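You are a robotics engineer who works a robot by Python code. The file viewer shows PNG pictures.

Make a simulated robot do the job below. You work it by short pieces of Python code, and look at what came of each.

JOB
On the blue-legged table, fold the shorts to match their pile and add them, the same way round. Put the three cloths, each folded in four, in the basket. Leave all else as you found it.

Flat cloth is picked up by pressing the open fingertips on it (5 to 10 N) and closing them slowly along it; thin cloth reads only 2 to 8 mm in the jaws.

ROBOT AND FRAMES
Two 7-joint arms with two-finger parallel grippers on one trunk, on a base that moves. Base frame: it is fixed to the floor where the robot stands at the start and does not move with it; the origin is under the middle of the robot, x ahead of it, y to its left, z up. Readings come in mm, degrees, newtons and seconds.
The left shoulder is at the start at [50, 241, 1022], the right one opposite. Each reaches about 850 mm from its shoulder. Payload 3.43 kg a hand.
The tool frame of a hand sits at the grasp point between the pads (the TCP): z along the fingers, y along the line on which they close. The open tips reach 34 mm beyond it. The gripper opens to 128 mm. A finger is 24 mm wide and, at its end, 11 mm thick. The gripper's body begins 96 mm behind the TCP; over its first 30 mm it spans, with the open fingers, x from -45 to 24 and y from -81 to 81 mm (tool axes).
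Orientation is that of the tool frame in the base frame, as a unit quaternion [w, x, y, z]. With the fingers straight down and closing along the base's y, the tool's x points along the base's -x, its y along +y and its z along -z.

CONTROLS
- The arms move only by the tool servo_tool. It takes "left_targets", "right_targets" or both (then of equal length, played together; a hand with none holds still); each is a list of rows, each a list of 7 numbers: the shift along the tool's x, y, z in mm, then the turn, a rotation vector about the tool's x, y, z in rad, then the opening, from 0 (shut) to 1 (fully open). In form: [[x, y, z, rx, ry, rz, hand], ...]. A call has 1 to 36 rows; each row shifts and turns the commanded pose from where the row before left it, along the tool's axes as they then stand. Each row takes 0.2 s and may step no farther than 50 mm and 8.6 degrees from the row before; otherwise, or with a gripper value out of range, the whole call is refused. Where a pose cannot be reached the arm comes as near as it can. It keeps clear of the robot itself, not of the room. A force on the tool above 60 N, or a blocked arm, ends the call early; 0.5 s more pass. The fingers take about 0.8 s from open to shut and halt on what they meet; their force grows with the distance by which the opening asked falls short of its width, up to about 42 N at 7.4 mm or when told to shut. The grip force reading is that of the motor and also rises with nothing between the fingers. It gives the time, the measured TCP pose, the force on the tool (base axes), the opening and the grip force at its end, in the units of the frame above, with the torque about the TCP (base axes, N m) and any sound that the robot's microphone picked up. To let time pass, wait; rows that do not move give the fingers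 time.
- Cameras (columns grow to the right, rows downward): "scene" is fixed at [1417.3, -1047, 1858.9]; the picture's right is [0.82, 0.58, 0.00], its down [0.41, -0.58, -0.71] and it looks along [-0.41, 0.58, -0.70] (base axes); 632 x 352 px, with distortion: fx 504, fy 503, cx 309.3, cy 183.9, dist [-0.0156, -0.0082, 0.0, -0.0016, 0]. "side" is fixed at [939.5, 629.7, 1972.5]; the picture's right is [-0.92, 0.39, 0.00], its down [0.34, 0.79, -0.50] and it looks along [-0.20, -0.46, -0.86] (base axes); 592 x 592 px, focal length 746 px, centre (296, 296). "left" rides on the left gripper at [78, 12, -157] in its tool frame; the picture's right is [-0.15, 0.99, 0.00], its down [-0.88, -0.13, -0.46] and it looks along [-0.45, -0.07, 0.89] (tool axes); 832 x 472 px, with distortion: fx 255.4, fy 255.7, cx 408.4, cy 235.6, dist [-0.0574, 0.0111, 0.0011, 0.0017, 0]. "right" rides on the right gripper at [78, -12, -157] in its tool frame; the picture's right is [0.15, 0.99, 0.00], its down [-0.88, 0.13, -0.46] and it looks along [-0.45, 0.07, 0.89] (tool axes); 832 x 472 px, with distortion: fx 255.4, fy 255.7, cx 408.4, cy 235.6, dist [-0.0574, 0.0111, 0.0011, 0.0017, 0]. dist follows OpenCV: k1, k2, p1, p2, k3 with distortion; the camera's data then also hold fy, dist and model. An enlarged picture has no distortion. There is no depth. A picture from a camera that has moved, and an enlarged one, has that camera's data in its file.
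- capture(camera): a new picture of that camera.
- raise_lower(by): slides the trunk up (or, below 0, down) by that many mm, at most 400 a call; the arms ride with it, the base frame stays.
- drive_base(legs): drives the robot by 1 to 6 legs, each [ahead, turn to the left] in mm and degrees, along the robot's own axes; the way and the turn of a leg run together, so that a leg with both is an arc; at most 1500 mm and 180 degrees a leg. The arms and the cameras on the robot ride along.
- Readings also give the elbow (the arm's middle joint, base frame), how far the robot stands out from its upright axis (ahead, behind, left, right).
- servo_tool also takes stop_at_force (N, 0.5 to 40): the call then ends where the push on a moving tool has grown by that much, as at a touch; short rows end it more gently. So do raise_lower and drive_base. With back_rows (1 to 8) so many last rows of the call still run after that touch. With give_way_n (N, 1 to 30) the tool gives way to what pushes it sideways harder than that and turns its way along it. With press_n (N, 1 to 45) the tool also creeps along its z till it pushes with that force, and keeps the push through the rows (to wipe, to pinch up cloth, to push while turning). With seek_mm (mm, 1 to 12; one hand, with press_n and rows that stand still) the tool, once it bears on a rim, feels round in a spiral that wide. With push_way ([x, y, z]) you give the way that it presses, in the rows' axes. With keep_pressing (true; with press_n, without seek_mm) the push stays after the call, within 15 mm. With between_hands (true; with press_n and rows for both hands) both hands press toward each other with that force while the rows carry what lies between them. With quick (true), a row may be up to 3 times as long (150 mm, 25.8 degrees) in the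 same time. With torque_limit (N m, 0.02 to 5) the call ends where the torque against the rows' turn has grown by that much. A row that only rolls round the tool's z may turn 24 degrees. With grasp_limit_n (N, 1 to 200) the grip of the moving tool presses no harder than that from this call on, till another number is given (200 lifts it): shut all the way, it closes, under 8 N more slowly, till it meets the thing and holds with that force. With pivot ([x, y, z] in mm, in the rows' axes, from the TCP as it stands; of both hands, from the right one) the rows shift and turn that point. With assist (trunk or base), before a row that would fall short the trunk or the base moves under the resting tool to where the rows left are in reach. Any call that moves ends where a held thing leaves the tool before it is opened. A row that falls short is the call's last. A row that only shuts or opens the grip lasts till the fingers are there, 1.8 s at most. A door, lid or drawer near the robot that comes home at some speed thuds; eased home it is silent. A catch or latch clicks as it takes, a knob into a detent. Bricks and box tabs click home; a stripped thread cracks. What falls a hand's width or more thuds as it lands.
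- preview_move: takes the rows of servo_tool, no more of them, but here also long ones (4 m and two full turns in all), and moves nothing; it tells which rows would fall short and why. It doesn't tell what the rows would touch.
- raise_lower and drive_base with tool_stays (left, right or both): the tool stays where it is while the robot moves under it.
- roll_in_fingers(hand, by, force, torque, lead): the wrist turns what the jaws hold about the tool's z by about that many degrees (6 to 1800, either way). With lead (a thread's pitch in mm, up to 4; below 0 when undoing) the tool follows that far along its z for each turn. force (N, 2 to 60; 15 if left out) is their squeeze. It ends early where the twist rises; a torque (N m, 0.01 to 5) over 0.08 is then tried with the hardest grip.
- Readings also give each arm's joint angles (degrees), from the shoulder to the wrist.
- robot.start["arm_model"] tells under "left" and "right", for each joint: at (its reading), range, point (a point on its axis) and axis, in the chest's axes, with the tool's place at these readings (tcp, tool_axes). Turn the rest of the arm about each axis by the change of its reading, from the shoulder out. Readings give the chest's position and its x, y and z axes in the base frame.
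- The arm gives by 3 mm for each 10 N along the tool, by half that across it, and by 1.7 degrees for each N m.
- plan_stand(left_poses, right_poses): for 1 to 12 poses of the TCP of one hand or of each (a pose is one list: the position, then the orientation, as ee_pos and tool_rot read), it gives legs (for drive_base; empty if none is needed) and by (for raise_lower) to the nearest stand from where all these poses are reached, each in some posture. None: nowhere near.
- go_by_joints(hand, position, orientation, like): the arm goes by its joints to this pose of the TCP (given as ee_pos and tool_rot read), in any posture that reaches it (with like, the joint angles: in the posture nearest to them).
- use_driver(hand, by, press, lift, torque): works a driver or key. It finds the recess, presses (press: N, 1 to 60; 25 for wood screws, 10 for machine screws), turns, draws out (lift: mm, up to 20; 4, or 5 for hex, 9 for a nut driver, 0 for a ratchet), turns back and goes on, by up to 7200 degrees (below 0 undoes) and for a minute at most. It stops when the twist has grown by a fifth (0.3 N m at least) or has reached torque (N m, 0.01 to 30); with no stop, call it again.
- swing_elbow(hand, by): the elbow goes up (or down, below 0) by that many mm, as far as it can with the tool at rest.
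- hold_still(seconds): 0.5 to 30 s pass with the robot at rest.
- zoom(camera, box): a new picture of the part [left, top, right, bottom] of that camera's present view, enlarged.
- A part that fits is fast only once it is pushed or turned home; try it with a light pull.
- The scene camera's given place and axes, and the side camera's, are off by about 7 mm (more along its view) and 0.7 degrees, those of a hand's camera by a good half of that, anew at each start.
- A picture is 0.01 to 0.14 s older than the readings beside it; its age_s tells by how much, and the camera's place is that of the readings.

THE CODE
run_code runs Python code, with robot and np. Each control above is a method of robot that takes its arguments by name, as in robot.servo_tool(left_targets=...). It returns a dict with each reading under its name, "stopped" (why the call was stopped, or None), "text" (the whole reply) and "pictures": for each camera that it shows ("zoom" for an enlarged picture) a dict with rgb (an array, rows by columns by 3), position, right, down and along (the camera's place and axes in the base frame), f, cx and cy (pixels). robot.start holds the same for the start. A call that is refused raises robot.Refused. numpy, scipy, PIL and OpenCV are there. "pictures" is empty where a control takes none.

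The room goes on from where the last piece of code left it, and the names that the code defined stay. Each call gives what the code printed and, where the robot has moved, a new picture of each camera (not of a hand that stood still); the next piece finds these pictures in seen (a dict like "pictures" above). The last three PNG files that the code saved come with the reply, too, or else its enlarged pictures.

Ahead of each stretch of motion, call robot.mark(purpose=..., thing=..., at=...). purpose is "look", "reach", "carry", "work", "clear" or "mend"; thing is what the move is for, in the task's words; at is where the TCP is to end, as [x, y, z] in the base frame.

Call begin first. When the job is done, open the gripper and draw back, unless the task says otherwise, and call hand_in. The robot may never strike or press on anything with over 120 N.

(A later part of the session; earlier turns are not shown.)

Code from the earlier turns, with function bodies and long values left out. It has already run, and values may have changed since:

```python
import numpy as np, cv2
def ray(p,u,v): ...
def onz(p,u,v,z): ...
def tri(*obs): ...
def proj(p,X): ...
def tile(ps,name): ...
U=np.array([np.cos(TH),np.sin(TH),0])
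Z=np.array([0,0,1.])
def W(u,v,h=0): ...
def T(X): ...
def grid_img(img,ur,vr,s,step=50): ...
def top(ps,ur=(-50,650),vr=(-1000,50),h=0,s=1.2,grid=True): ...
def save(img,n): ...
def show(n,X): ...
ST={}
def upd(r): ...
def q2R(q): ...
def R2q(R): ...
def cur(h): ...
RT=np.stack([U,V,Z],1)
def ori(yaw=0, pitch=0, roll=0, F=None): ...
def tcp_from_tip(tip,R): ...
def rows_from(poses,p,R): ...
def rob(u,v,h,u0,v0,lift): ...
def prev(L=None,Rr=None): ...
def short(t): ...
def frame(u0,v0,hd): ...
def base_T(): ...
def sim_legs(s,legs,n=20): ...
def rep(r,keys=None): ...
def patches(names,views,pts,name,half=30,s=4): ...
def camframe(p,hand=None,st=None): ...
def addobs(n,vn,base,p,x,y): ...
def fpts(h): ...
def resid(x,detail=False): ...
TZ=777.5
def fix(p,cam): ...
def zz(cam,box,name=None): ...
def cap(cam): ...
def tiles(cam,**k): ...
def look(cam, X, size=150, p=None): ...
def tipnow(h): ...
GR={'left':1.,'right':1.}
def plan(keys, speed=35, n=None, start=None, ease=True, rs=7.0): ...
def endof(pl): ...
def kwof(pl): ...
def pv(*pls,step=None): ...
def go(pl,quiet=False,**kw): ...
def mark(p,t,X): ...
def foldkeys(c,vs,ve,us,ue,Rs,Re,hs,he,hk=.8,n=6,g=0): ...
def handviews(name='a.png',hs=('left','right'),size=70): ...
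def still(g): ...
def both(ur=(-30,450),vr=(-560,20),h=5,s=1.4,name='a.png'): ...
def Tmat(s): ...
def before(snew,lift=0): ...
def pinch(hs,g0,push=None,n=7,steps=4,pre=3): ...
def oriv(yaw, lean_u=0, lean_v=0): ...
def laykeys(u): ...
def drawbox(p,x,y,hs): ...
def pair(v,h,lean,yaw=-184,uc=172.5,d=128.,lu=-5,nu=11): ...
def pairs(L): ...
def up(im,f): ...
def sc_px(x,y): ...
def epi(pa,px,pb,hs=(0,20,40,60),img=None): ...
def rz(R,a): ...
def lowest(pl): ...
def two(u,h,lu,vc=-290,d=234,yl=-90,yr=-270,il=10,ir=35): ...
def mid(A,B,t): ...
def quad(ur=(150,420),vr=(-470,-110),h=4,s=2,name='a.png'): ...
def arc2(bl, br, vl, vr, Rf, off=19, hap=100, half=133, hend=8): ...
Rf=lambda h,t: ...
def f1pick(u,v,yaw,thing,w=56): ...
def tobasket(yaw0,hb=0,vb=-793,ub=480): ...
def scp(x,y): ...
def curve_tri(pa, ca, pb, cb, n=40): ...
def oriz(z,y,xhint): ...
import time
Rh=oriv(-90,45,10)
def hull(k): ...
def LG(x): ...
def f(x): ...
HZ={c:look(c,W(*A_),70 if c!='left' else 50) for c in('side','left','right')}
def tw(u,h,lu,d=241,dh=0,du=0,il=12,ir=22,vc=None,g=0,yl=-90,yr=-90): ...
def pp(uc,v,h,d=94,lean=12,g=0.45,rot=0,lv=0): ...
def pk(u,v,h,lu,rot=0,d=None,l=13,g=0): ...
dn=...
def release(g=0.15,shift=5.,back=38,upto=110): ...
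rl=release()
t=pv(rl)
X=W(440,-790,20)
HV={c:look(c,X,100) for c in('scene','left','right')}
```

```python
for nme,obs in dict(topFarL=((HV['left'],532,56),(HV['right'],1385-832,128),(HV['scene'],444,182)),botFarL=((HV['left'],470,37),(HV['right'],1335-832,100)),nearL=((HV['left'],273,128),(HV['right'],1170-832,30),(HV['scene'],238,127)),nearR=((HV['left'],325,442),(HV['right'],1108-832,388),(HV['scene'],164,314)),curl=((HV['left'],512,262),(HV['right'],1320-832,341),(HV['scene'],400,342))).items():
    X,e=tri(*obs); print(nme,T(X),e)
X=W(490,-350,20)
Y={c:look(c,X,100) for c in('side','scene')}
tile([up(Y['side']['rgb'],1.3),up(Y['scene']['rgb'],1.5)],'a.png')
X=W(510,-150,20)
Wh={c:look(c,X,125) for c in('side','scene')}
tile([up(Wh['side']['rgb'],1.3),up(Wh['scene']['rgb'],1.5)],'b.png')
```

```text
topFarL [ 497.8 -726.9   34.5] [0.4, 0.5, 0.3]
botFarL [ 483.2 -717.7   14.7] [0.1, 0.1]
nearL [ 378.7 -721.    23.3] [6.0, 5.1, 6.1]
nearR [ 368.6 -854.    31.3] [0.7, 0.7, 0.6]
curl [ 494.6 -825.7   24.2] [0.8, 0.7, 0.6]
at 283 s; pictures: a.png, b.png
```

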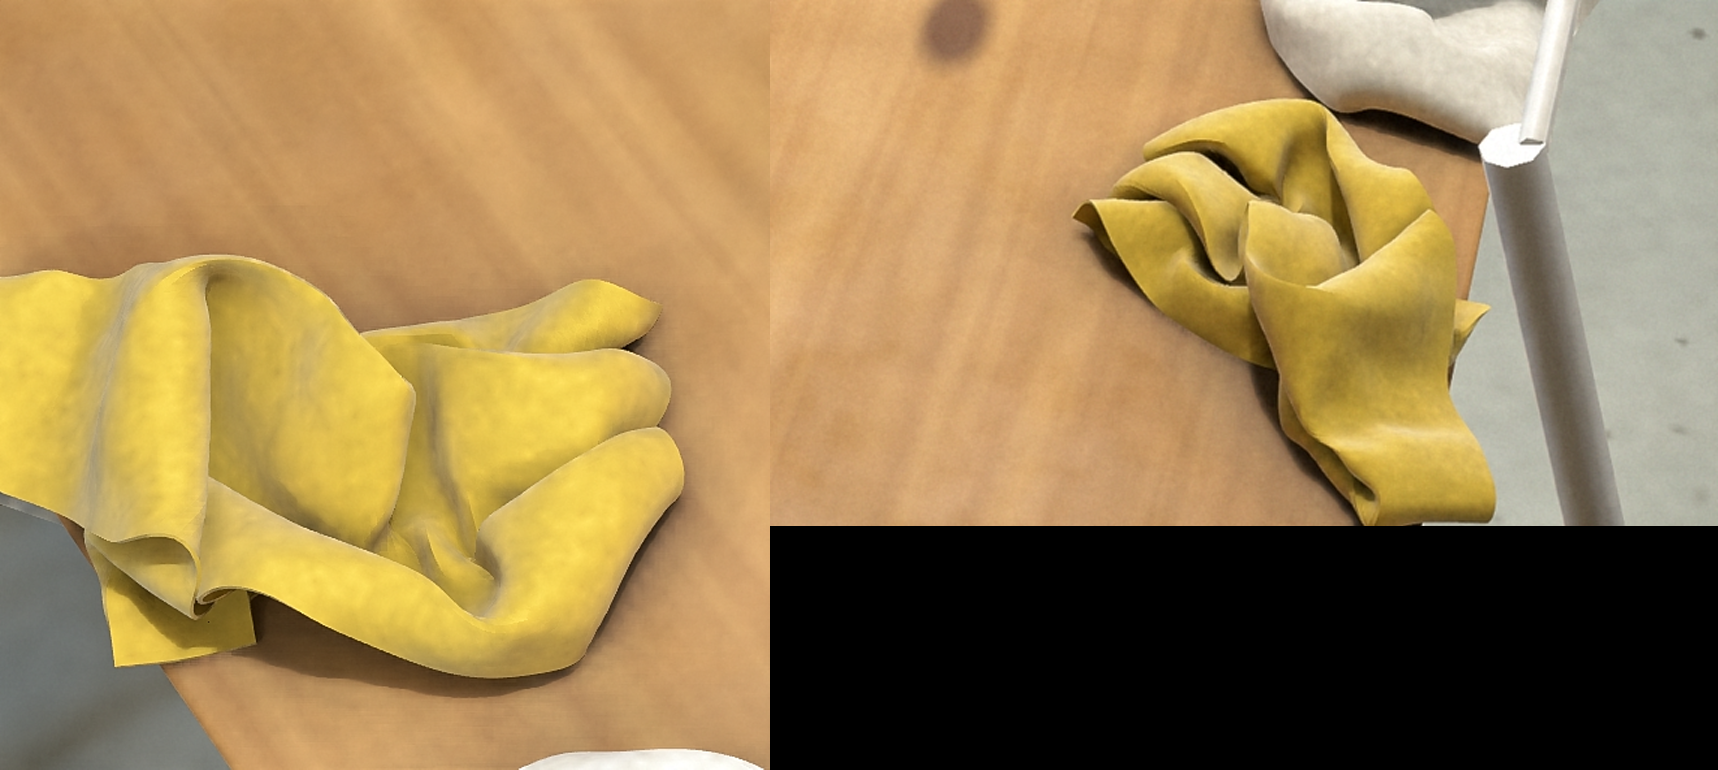

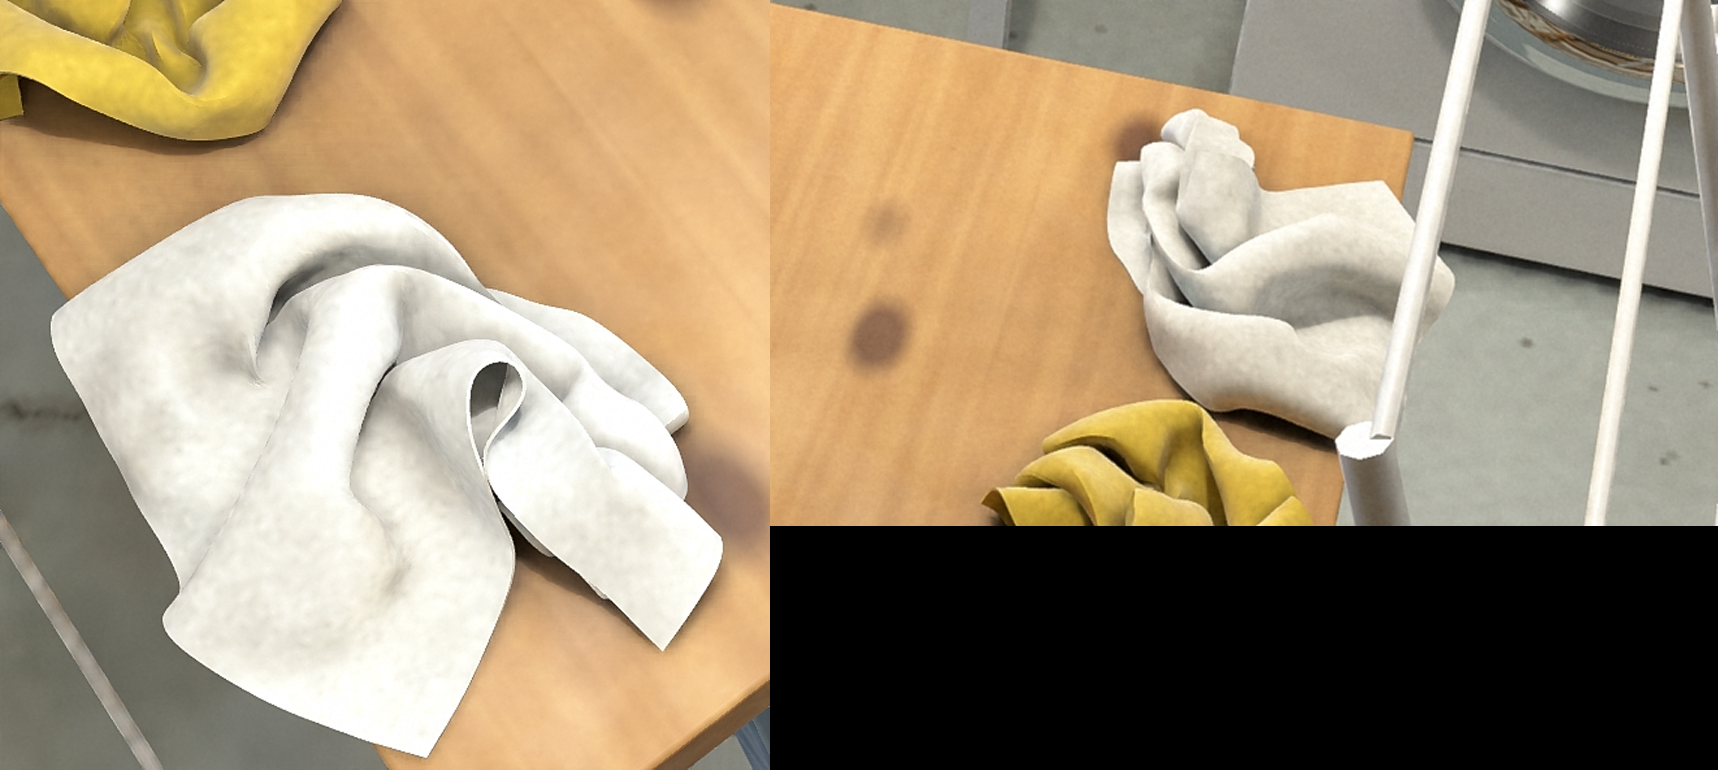

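```python
Yc,e=tri((Y['side'],660/1.3,303/1.3),(Y['scene'],303/1.5,215/1.5)); print(T(Yc),e)
mark('reach','yellow cloth',Yc)
r=rep(robot.drive_base(legs=[[0,18.3]])); print(base_T())
Y={c:look(c,Yc+20*U,55) for c in('side','scene','left','right')}
tile([Y['side']['rgb'],up(Y['scene']['rgb'],1.6)],'a.png')
tile([Y['left']['rgb'],Y['right']['rgb']],'b.png')
```

```text
[ 421.5 -333.4   10.2] [0.1, 0.1]
t=284.5 stopped=None
 left: tipT=[ 394.8 -555.   110. ] w=19.2 gf=0.1 F=[-0.3, 0.6, -1.0] q=[121.5, -0.3, -112.6, 85.9, 83.7, -65.6, 13.6] el=[ 133.4 -271.6  396.5]
 right: tipT=[ 433.7 -673.1  110.2] w=19.2 gf=0.2 F=[0.2, 0.1, -0.6] q=[85.5, 49.5, -69.3, 93.0, -94.7, 68.6, -70.2] el=[  76.2 -957.6  231.5]
[-187.9 -492.5   -0.4]
at 285 s; pictures: scene, right, left, side, a.png, b.png
```

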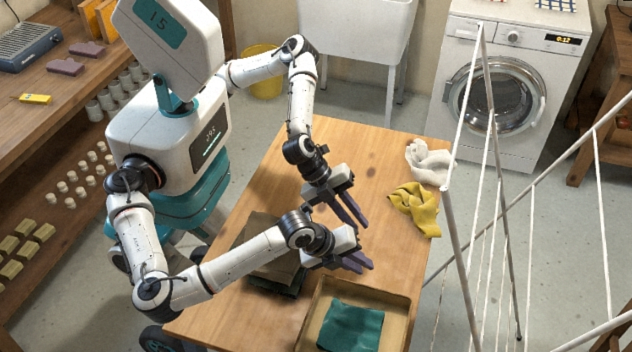

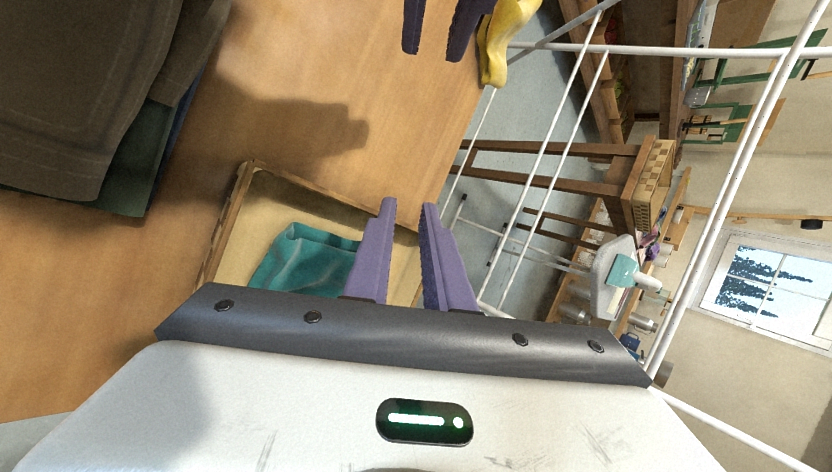

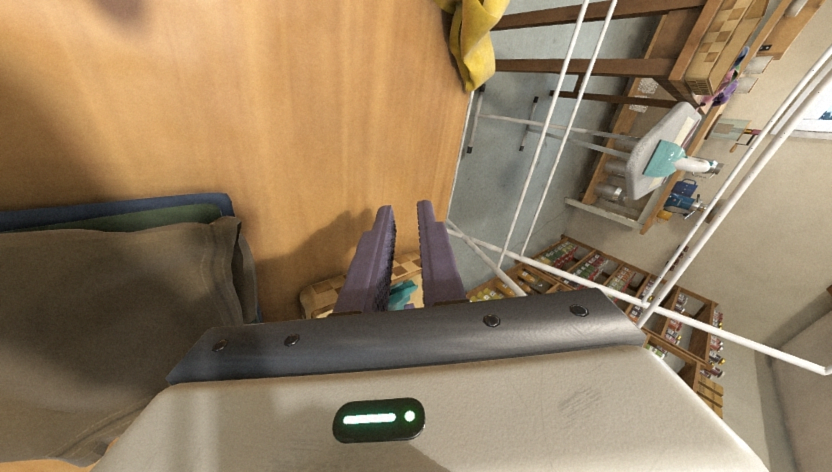

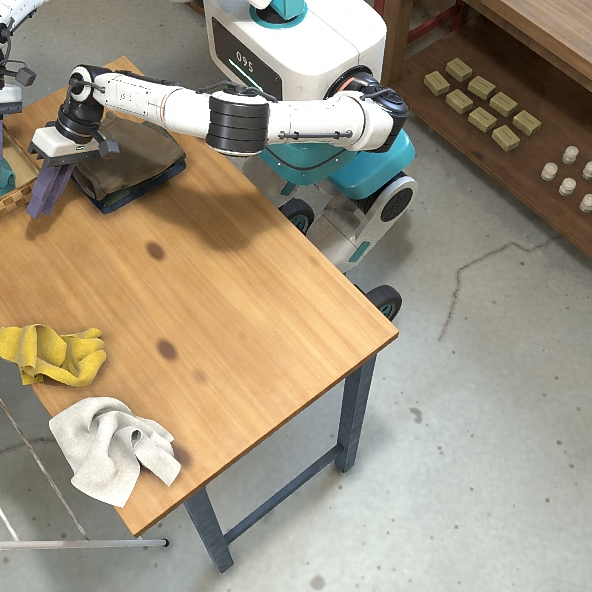

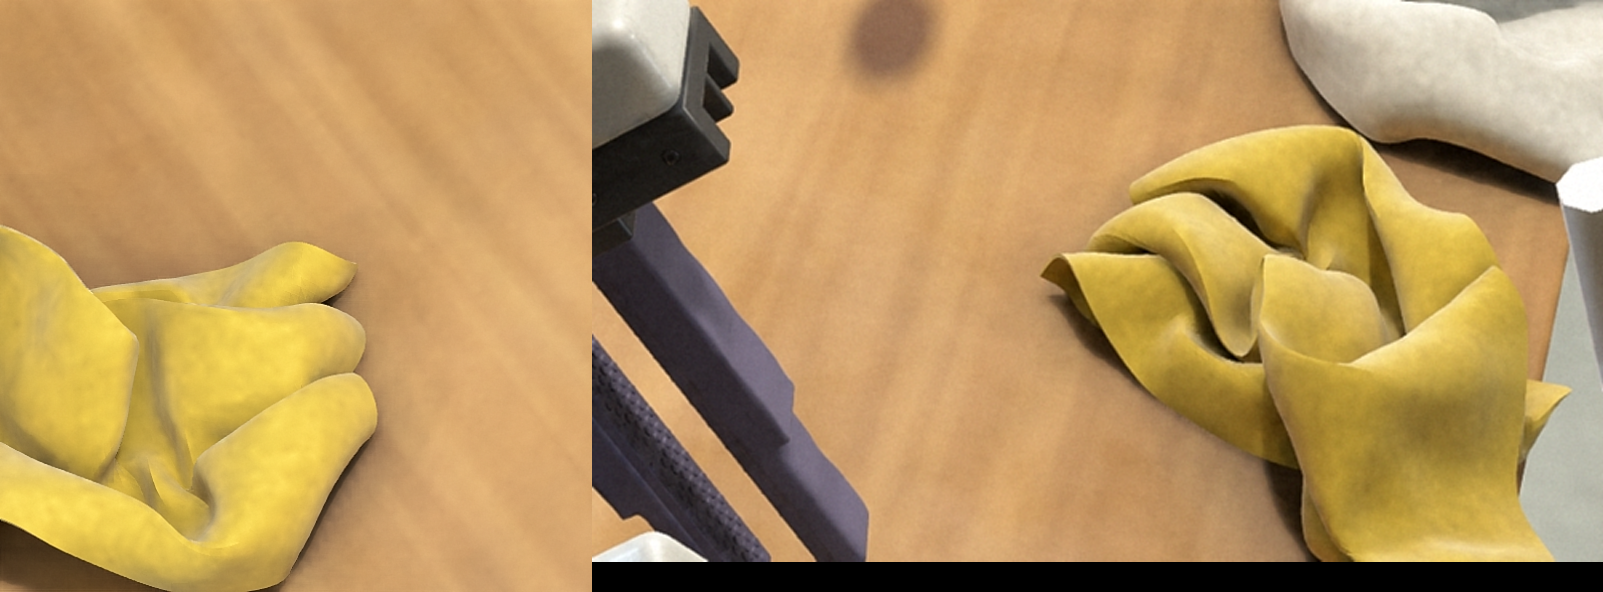

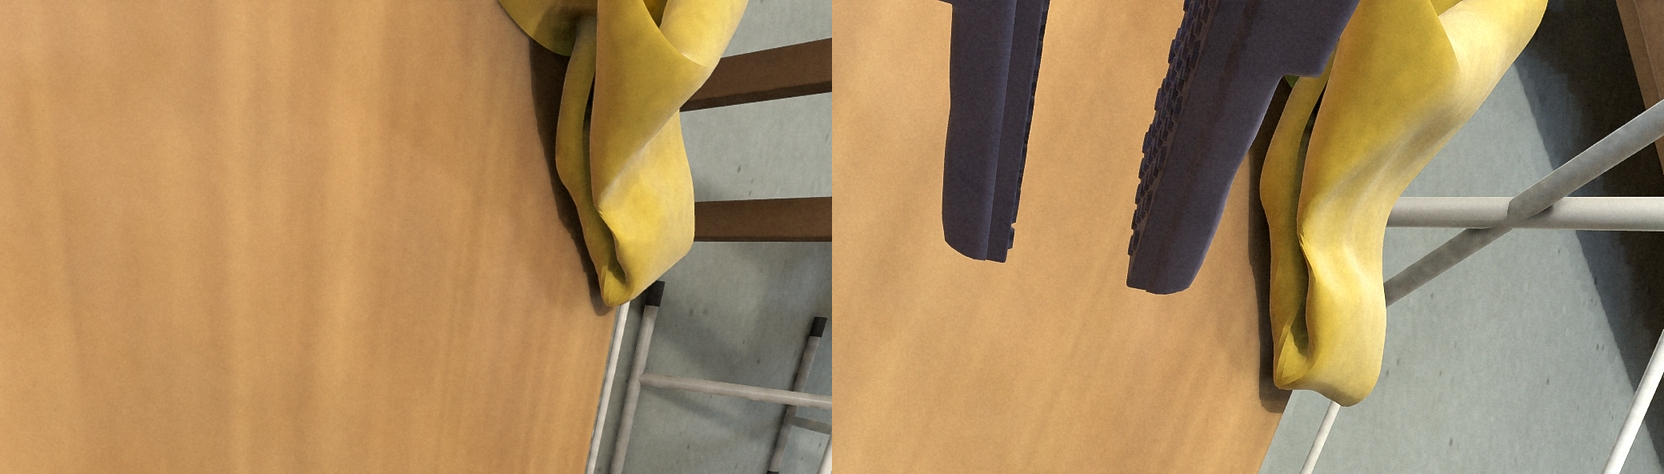

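```python
Yz={c:look(c,Yc+15*U,25) for c in('side','scene')}
pr_=HZ['right']; q=proj(pr_,Yc); print(q)
x0,y0=int(q[0])-30,int(q[1])-70
tile([up(Yz['side']['rgb'][150:450,100:450],2),up(Yz['scene']['rgb'][90:290,230:450],3),up(pr_['rgb'][y0:y0+150,x0:x0+130],4)],'a.png'); print(x0,y0)
```

```text
[639.8 192. ]
609 121
at 285 s; pictures: a.png
```

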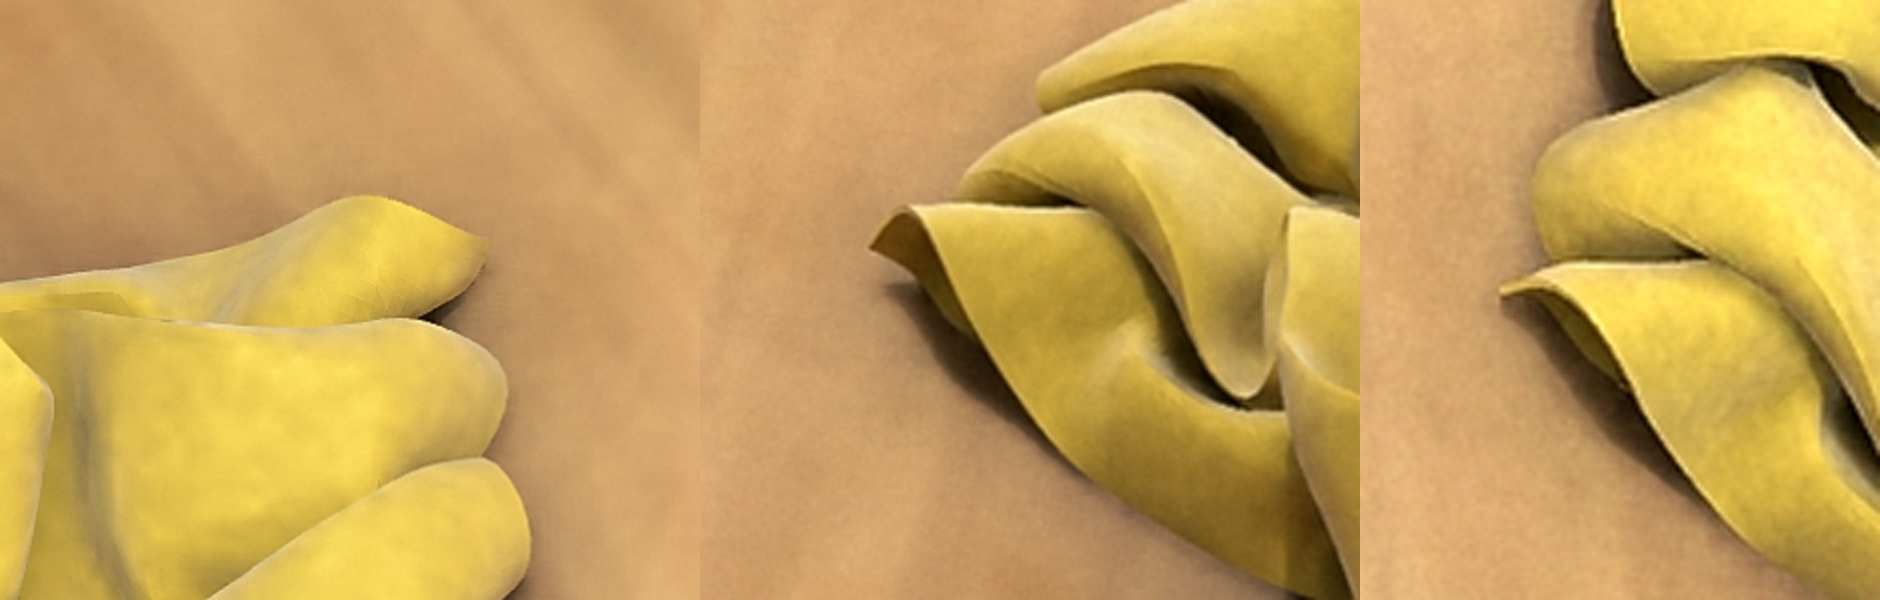

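```python
sd=lambda x,y:(100+x/2,150+y/2); sc=lambda x,y:(230+(x-700)/3,90+y/3); rr=lambda x,y:(x0+(x-1360)/4,y0+y/4)
X,e=tri((Yz['side'],*sd(488,240)),(Yz['scene'],*sc(869,247)),(pr_,*rr(1501,293))); print(T(X),e)
print('edge1'); curve_tri(Yz['scene'],[sc(885,222),sc(907,206),sc(930,240),sc(965,315),sc(1010,390),sc(1060,455),sc(1150,520)],Yz['side'],[sd(488,240),sd(440,218),sd(400,200),sd(365,195),sd(330,205),sd(270,235),sd(180,260),sd(60,275),sd(0,282)])
print('edge1b'); curve_tri(Yz['scene'],[sc(885,222),sc(907,206),sc(930,240),sc(965,315),sc(1010,390),sc(1060,455)],pr_,[rr(1501,293),rr(1520,283),rr(1545,281),rr(1580,308),rr(1615,360),rr(1650,425),rr(1690,485),rr(1750,555)])
print('edge2'); curve_tri(Yz['scene'],[sc(890,258),sc(912,272),sc(935,305),sc(965,332)],Yz['side'],[sd(488,240),sd(482,270),sd(462,295),sd(425,317)])
print('ridge'); curve_tri(Yz['scene'],[sc(950,204),sc(1010,206),sc(1085,209)],pr_,[rr(1530,272),rr(1560,262),rr(1640,261),rr(1710,260)])
print('2nd fold');curve_tri(Yz['scene'],[sc(962,190),sc(990,145),sc(1060,108)],Yz['side'],[sd(490,450),sd(507,390),sd(490,352),sd(440,322),sd(330,322)])
```

```text
[ 422.4 -333.9   10.3] [1.1, 0.9, 1.7]
edge1
(291.6666666666667, 164.0) [ 423.3 -332.5   14.7] [0.0, 0.0]
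(299.0, 158.66666666666669) [ 426.6 -334.3   21.3] [0.0, 0.0]
(306.6666666666667, 170.0) [ 431.8 -342.    22.7] [0.0, 0.0]
(318.3333333333333, 195.0) [ 439.9 -349.9   15.8] [0.0, 0.0]
(333.3333333333333, 220.0) [ 449.6 -356.8    8.3] [0.0, 0.0]
(350.0, 241.66666666666666) [ 459.8 -364.     3.8] [0.0, 0.0]
(380.0, 263.33333333333337) [ 476.2 -373.7    4.2] [0.0, 0.0]
edge1b
(291.6666666666667, 164.0) [ 423.4 -334.    16.3] [0.0, 0.0]
(299.0, 158.66666666666669) [ 426.4 -333.2   20.2] [0.0, 0.0]
(306.6666666666667, 170.0) [ 431.  -332.5   13. ] [0.0, 0.0]
(318.3333333333333, 195.0) [ 438.4 -329.4   -5.5] [0.0, 0.0]
(333.3333333333333, 220.0) [ 447.6 -326.6  -23.4] [0.0, 0.0]
(350.0, 241.66666666666666) [ 457.6 -327.3  -35.3] [0.0, 0.0]
edge2
(293.3333333333333, 176.0) [ 425.  -331.7    5.9] [0.0, 0.0]
(300.6666666666667, 180.66666666666669) [ 428.8 -331.4    3.7] [0.0, 0.0]
(308.3333333333333, 191.66666666666669) [ 433.6 -333.9   -0.1] [0.0, 0.0]
(318.3333333333333, 200.66666666666669) [ 437.  -335.5   -2.9] [2.4, 2.4]
ridge
(313.3333333333333, 158.0) [ 433.  -329.6   19.4] [0.0, 0.0]
(333.3333333333333, 158.66666666666669) [ 442.4 -328.4   20.7] [0.0, 0.0]
(358.33333333333337, 159.66666666666669) [ 453.9 -326.6   21.7] [0.4, 0.4]
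2nd fold
(317.3333333333333, 153.33333333333334) [ 433.7 -320.4   13.8] [0.0, 0.0]
(326.6666666666667, 138.33333333333334) [ 435.8 -306.5   11.5] [0.0, 0.0]
(350.0, 126.0) [ 446.9 -319.1   35.9] [0.0, 0.0]
at 285 s; pictures: none, as the robot has not moved
```

```python
Ry=rz(oriv(-180,38,0),10); zT=RT.T@Ry[:,2]; print(zT)
tgY=np.array([426.5,-334,9.5]); preY=tgY-30*zT+[-18,-3,6]
RL,RR=cur('left')[1],cur('right')[1]
RwL=oriv(-90,10,-55)
mv=plan({'left':[(W(370,-400,170),mid(RL,RwL,.35),0.17),(W(300,-220,220),mid(RL,RwL,.8),0.17),(W(255,-170,235),RwL,0.17)],
         'right':[(W(415,-560,125),mid(RR,Ry,.35),0.13),(W(385,-400,90),mid(RR,Ry,.85),0.11),(W(*preY),Ry,0.10)]},speed=35)
t=pv(mv); print(t,lowest(mv))
if 'every row' in t:
    mark('reach','yellow cloth',tcp_from_tip(W(*tgY),Ry))
    r=go(mv)
    tile([look('right',W(*tgY),50)['rgb'],look('scene',W(*tgY),40)['rgb']],'a.png')
```

```text
[ 0.6  0.1 -0.8]
[[17] rows->17] every row is in reach {'left': 164, 'right': 114}
t=288.4 stopped=None
 left: tipT=[ 254.4 -169.4  235. ] w=22.0 gf=0.0 F=[1.2, 1.1, -2.0] q=[117.0, 80.9, -94.6, 85.2, 144.6, -89.1, -69.0] el=[-71.9  53.1 272.5]
 right: tipT=[ 391.3 -340.4   38.7] w=12.9 gf=0.0 F=[0.4, 1.1, 0.2] q=[81.2, -10.8, -77.6, 72.3, -138.4, 87.1, 68.3] el=[ 160.3 -656.   200.5]
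  ["left joints allow a turn about the tool's z of: [100.0, -240.0]", "right joints allow a turn about the tool's z of: [100.0, -250.0]"]
at 288 s; pictures: scene, right, left, side, a.png
```

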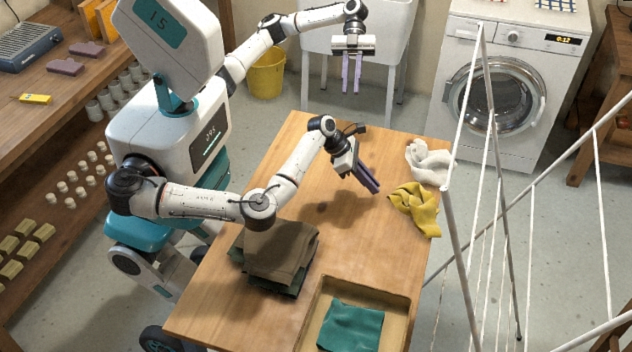

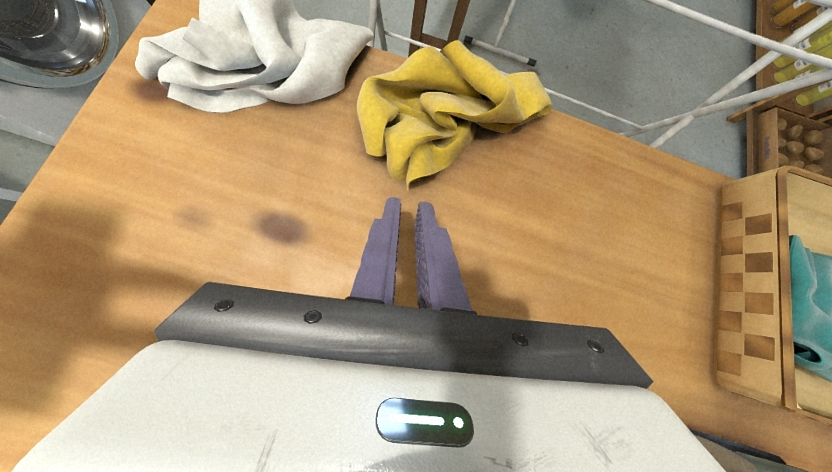

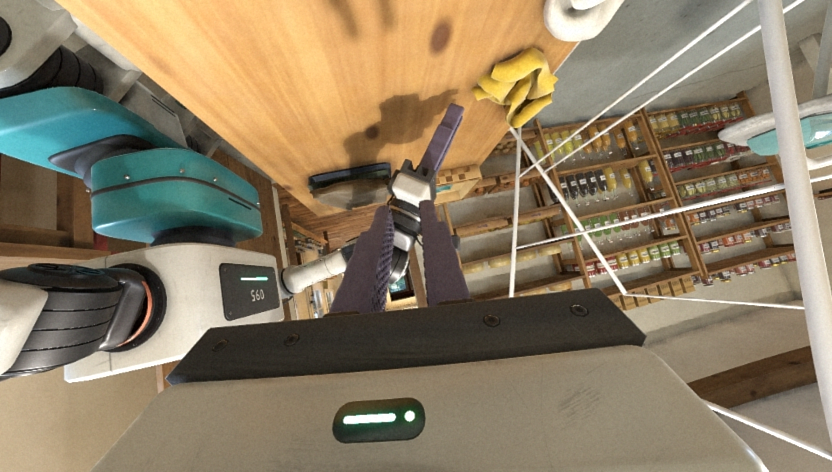

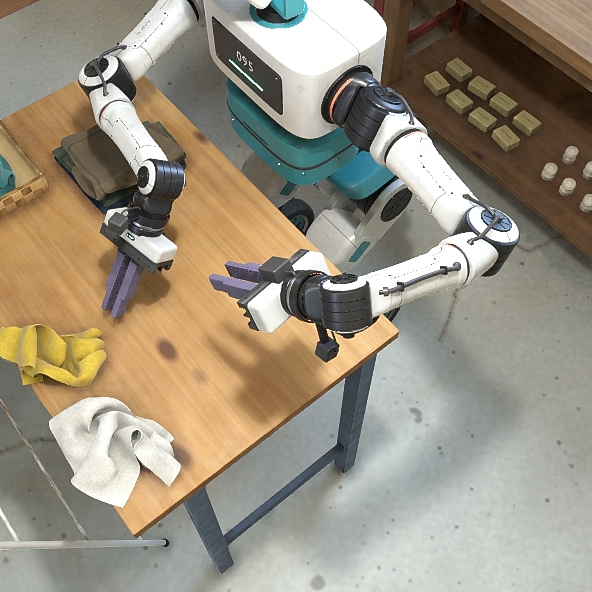

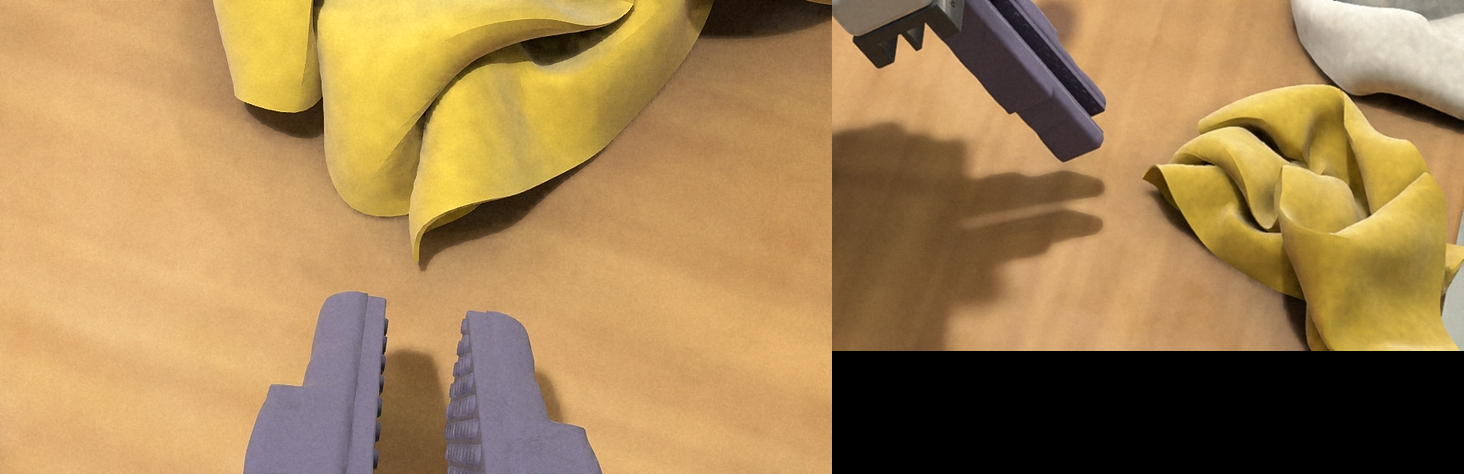

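```python
a=look('right',W(*tgY),30); b=look('left',W(*tgY),30); c=look('scene',W(*tgY),30)
ims=[]
for p in(a,b):
    im=p['rgb'].copy()
    for X in ([422.4,-333.9,10.3],[426.5,-334,21],[432,-342,22.7],[440,-350,16],[429,-331.4,3.7]):
        cv2.circle(im,tuple(np.round(proj(p,W(*X))).astype(int)),2,(255,0,0),-1)
    ims.append(im)
tile(ims,'a.png')
```

```text
at 288 s; pictures: a.png
```

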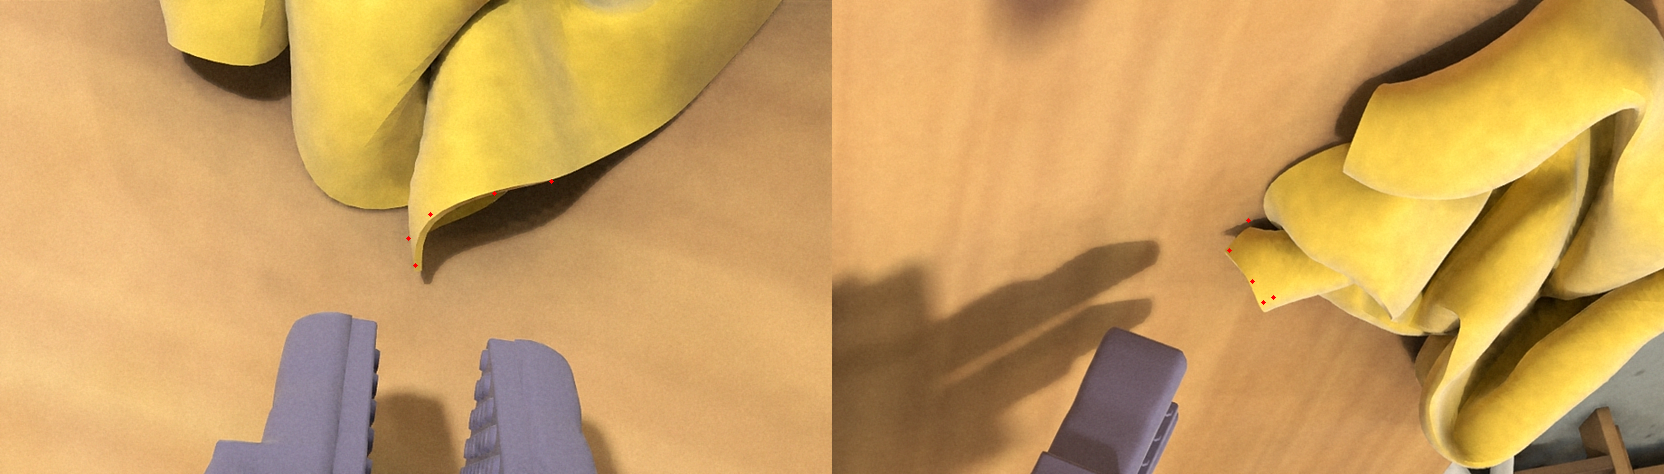

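```python
X,e=tri((a,419,269),(b,1226-832,250)); print(T(X),e)
tgY=np.array([428.5,-334.6,9.6])
ap=plan({'right':[(W(408,-338.2,13),Ry,0.1),(W(418,-336.5,9.8),Ry,0.1),(W(*tgY),Ry,0.1)]},speed=11)
r=go(ap)
tile([look('right',W(*tgY),30)['rgb'],look('left',W(*tgY),30)['rgb']],'a.png')
```

```text
[ 422.1 -334.7    9.6] [0.2, 0.2]
t=290.0 stopped=None
 left: tipT=[ 254.7 -169.7  234.8] w=22.0 gf=0.0 F=[1.0, 1.2, -2.4] q=[117.0, 80.8, -94.6, 85.3, 144.5, -89.1, -68.9] el=[-70.9  52.8 272.5]
 right: tipT=[ 427.9 -333.5    9.5] w=12.9 gf=0.1 F=[1.5, 0.3, 0.9] q=[79.6, -13.7, -78.9, 60.7, -139.1, 78.8, 63.7] el=[ 155.3 -641.   192.5]
  ["right joints allow a turn about the tool's z of: [80.0, -250.0]"]
at 290 s; pictures: scene, right, side, a.png
```

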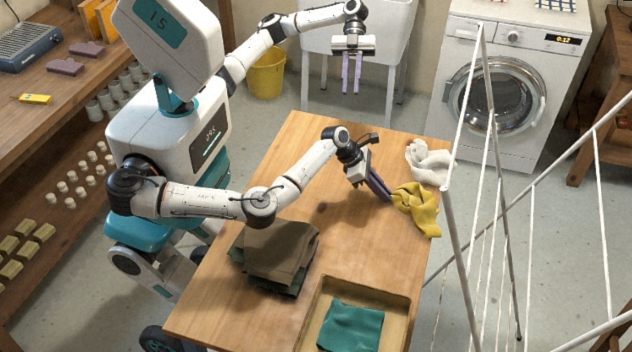

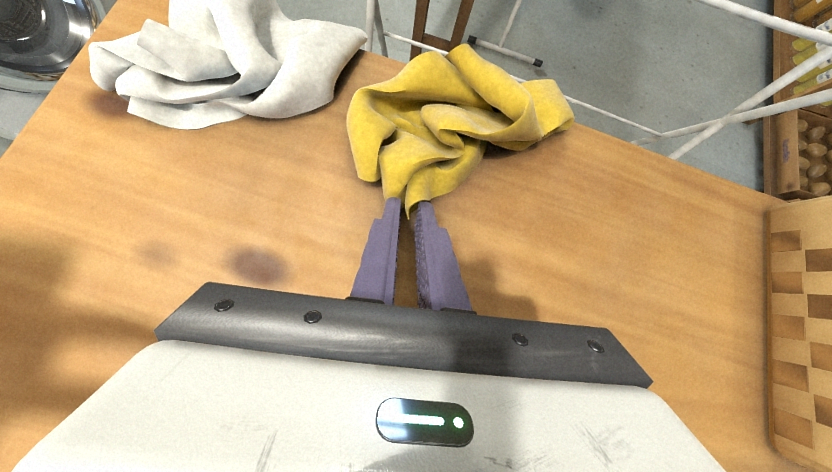

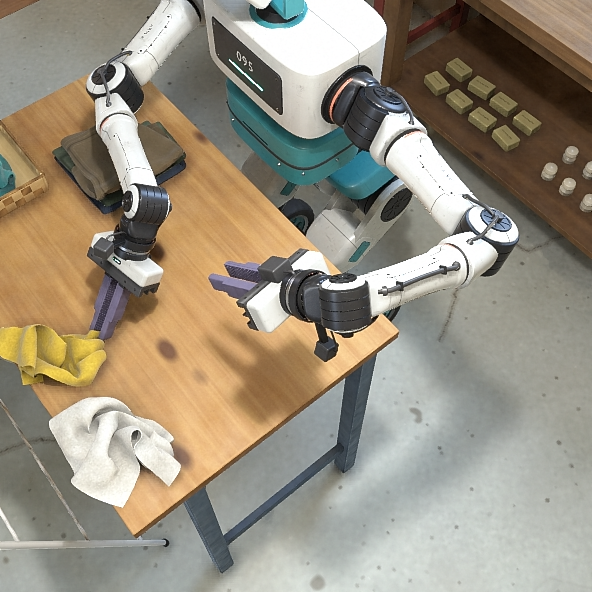

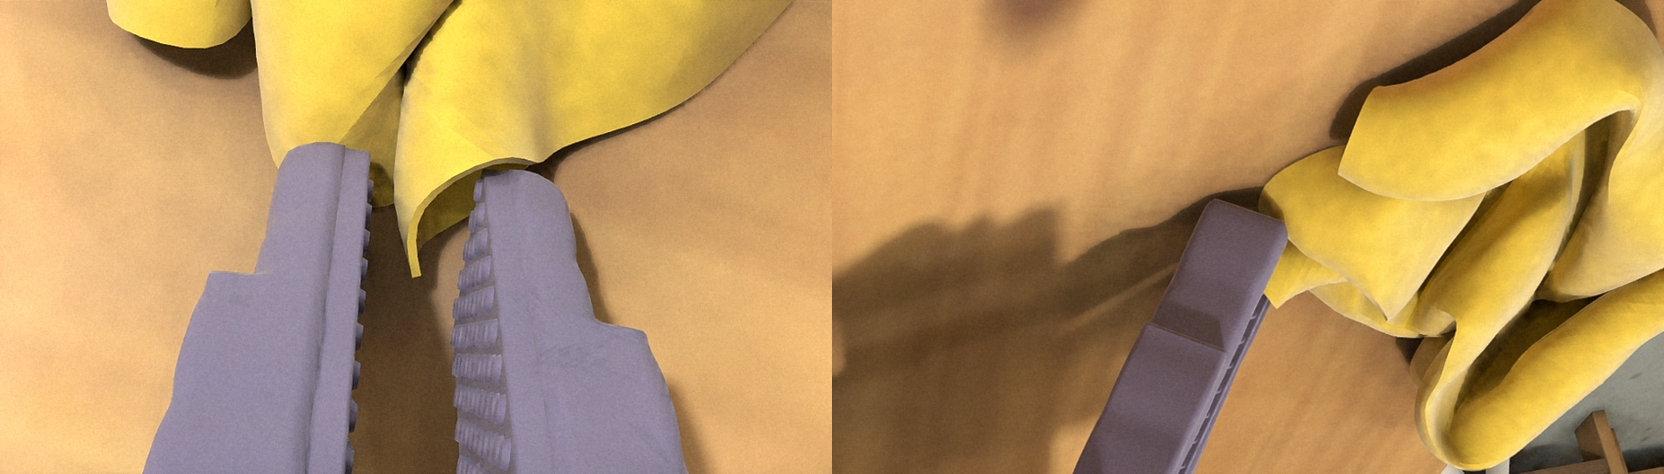

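```python
mark('work','yellow cloth',cur('right')[0])
r=rep(robot.servo_tool(right_targets=[[1.5,0,0.8,0,0,0,0.05],still(0)])); GR['right']=0
lf=plan({'right':[(W(428,-336,90),Ry,0),(W(400,-375,290),mid(Ry,Rh,.45),0),(W(345,-425,410),mid(Ry,Rh,.85),0),(W(295,-460,440),Rh,0)]},speed=30)
t=pv(lf); print(t)
if 'every row' in t and ST['right_width']>0.8:
    mark('work','yellow cloth',lf['right'][-1][0])
    r=go(lf)
```

```text
t=290.7 stopped=None
 left: tipT=[ 254.6 -169.7  234.9] w=22.0 gf=0.0 F=[0.9, 1.2, -2.3] q=[117.0, 80.8, -94.6, 85.2, 144.5, -89.1, -68.9] el=[-70.9  52.8 272.5]
 right: tipT=[ 429.6 -333.8   10.6] w=1.8 gf=41.7 F=[-0.5, 0.8, 1.0] q=[79.8, -13.7, -78.8, 60.4, -139.0, 78.6, 63.4] el=[ 155.3 -641.   193.5]
[[19] rows->19] every row is in reach
t=294.9 stopped=None
 left: tipT=[ 254.6 -169.8  234.9] w=22.0 gf=0.1 F=[-1.0, 1.0, -1.1] q=[117.1, 80.7, -94.5, 85.2, 144.5, -89.2, -68.8] el=[-70.9  52.8 271.5]
 right: tipT=[ 294.6 -462.   439.5] w=1.8 gf=41.9 F=[0.2, 2.1, 0.8] q=[135.0, 6.2, -70.1, 73.6, -93.4, 102.1, -15.9] el=[  76.7 -748.1  465.5]
  ["right joints allow a turn about the tool's z of: [190.0, -150.0]"]
at 295 s; pictures: scene, right, side
```

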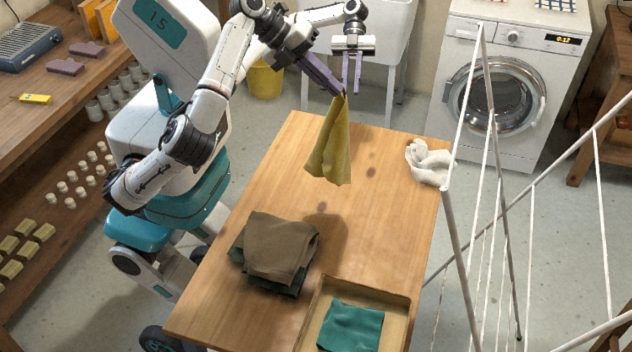

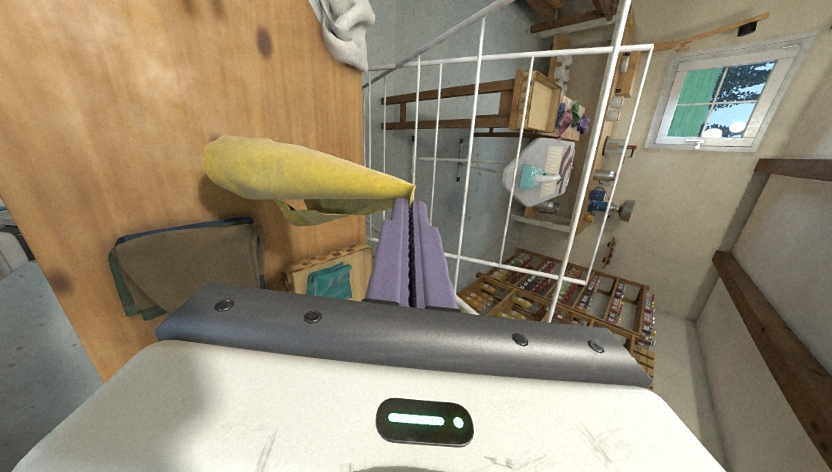

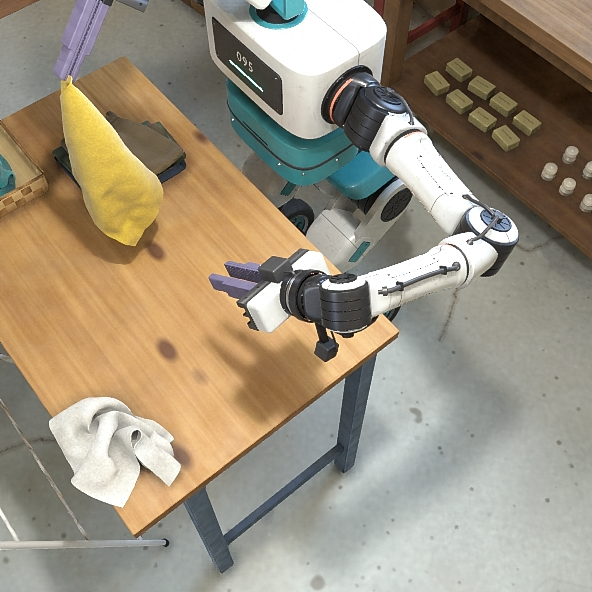

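```python
time.sleep(2.8)
X=W(280,-455,220)
HV={c:look(c,X,200 if c in('side','scene') else 170) for c in('side','scene','left','right')}
tile([HV['side']['rgb'],up(HV['scene']['rgb'],1.6)],'a.png')
tile([HV['left']['rgb'],HV['right']['rgb']],'b.png')
```

```text
at 298 s; pictures: a.png, b.png
```

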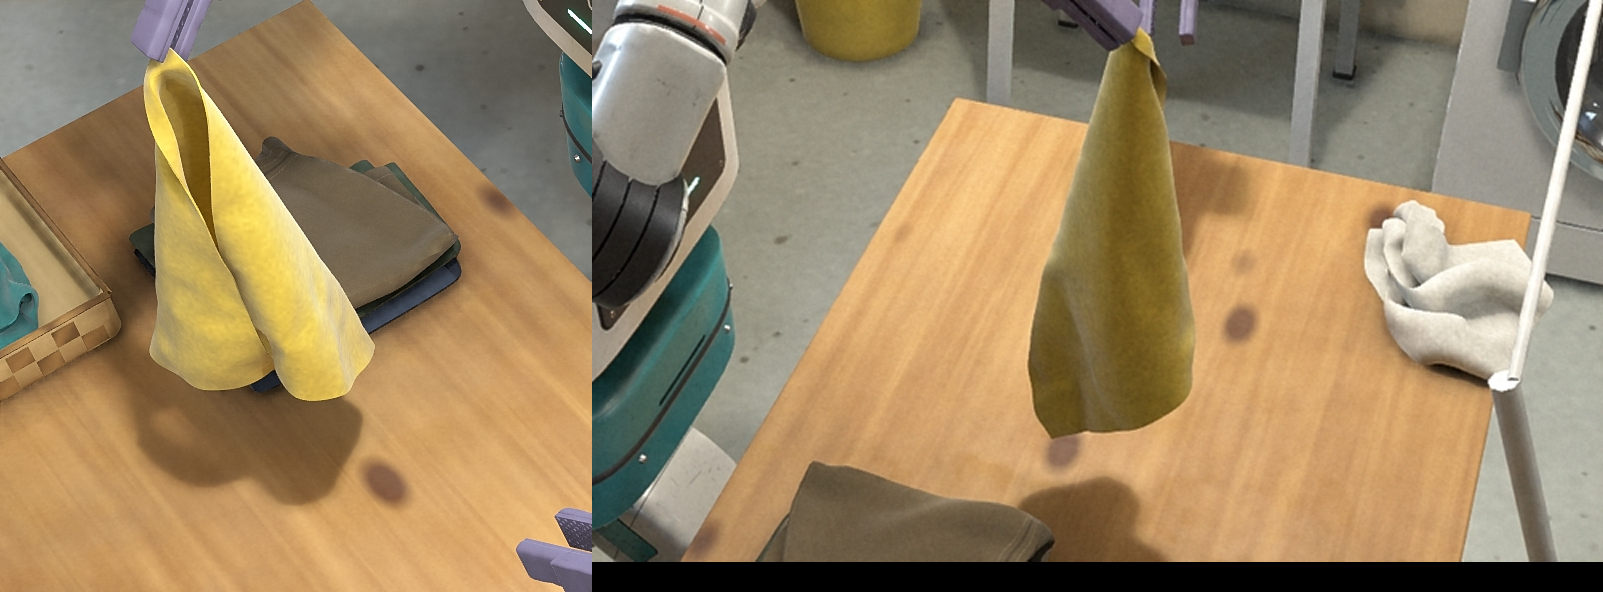

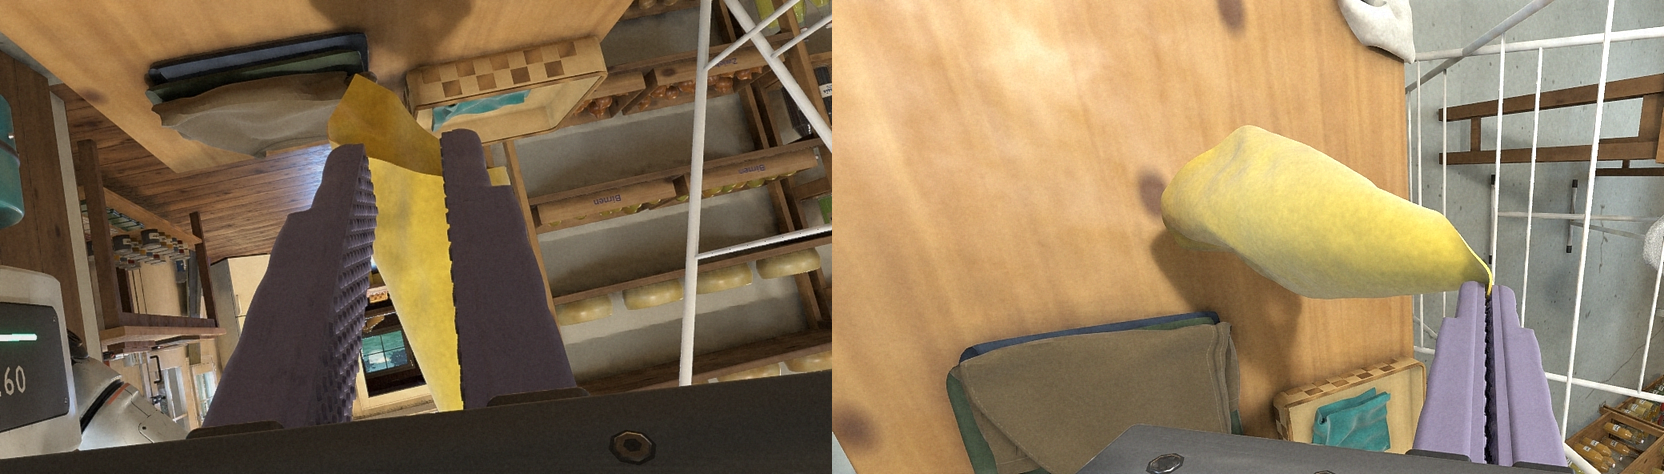

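```python
ims=[];ims2=[]
for i in range(4):
    ims.append(look('side',X,200)['rgb'][:, 80:480]); ims2.append(look('left',X,170)['rgb'][:,250:650]); time.sleep(.7)
tile(ims,'a.png'); tile(ims2,'b.png')
```

```text
at 302 s; pictures: a.png, b.png
```

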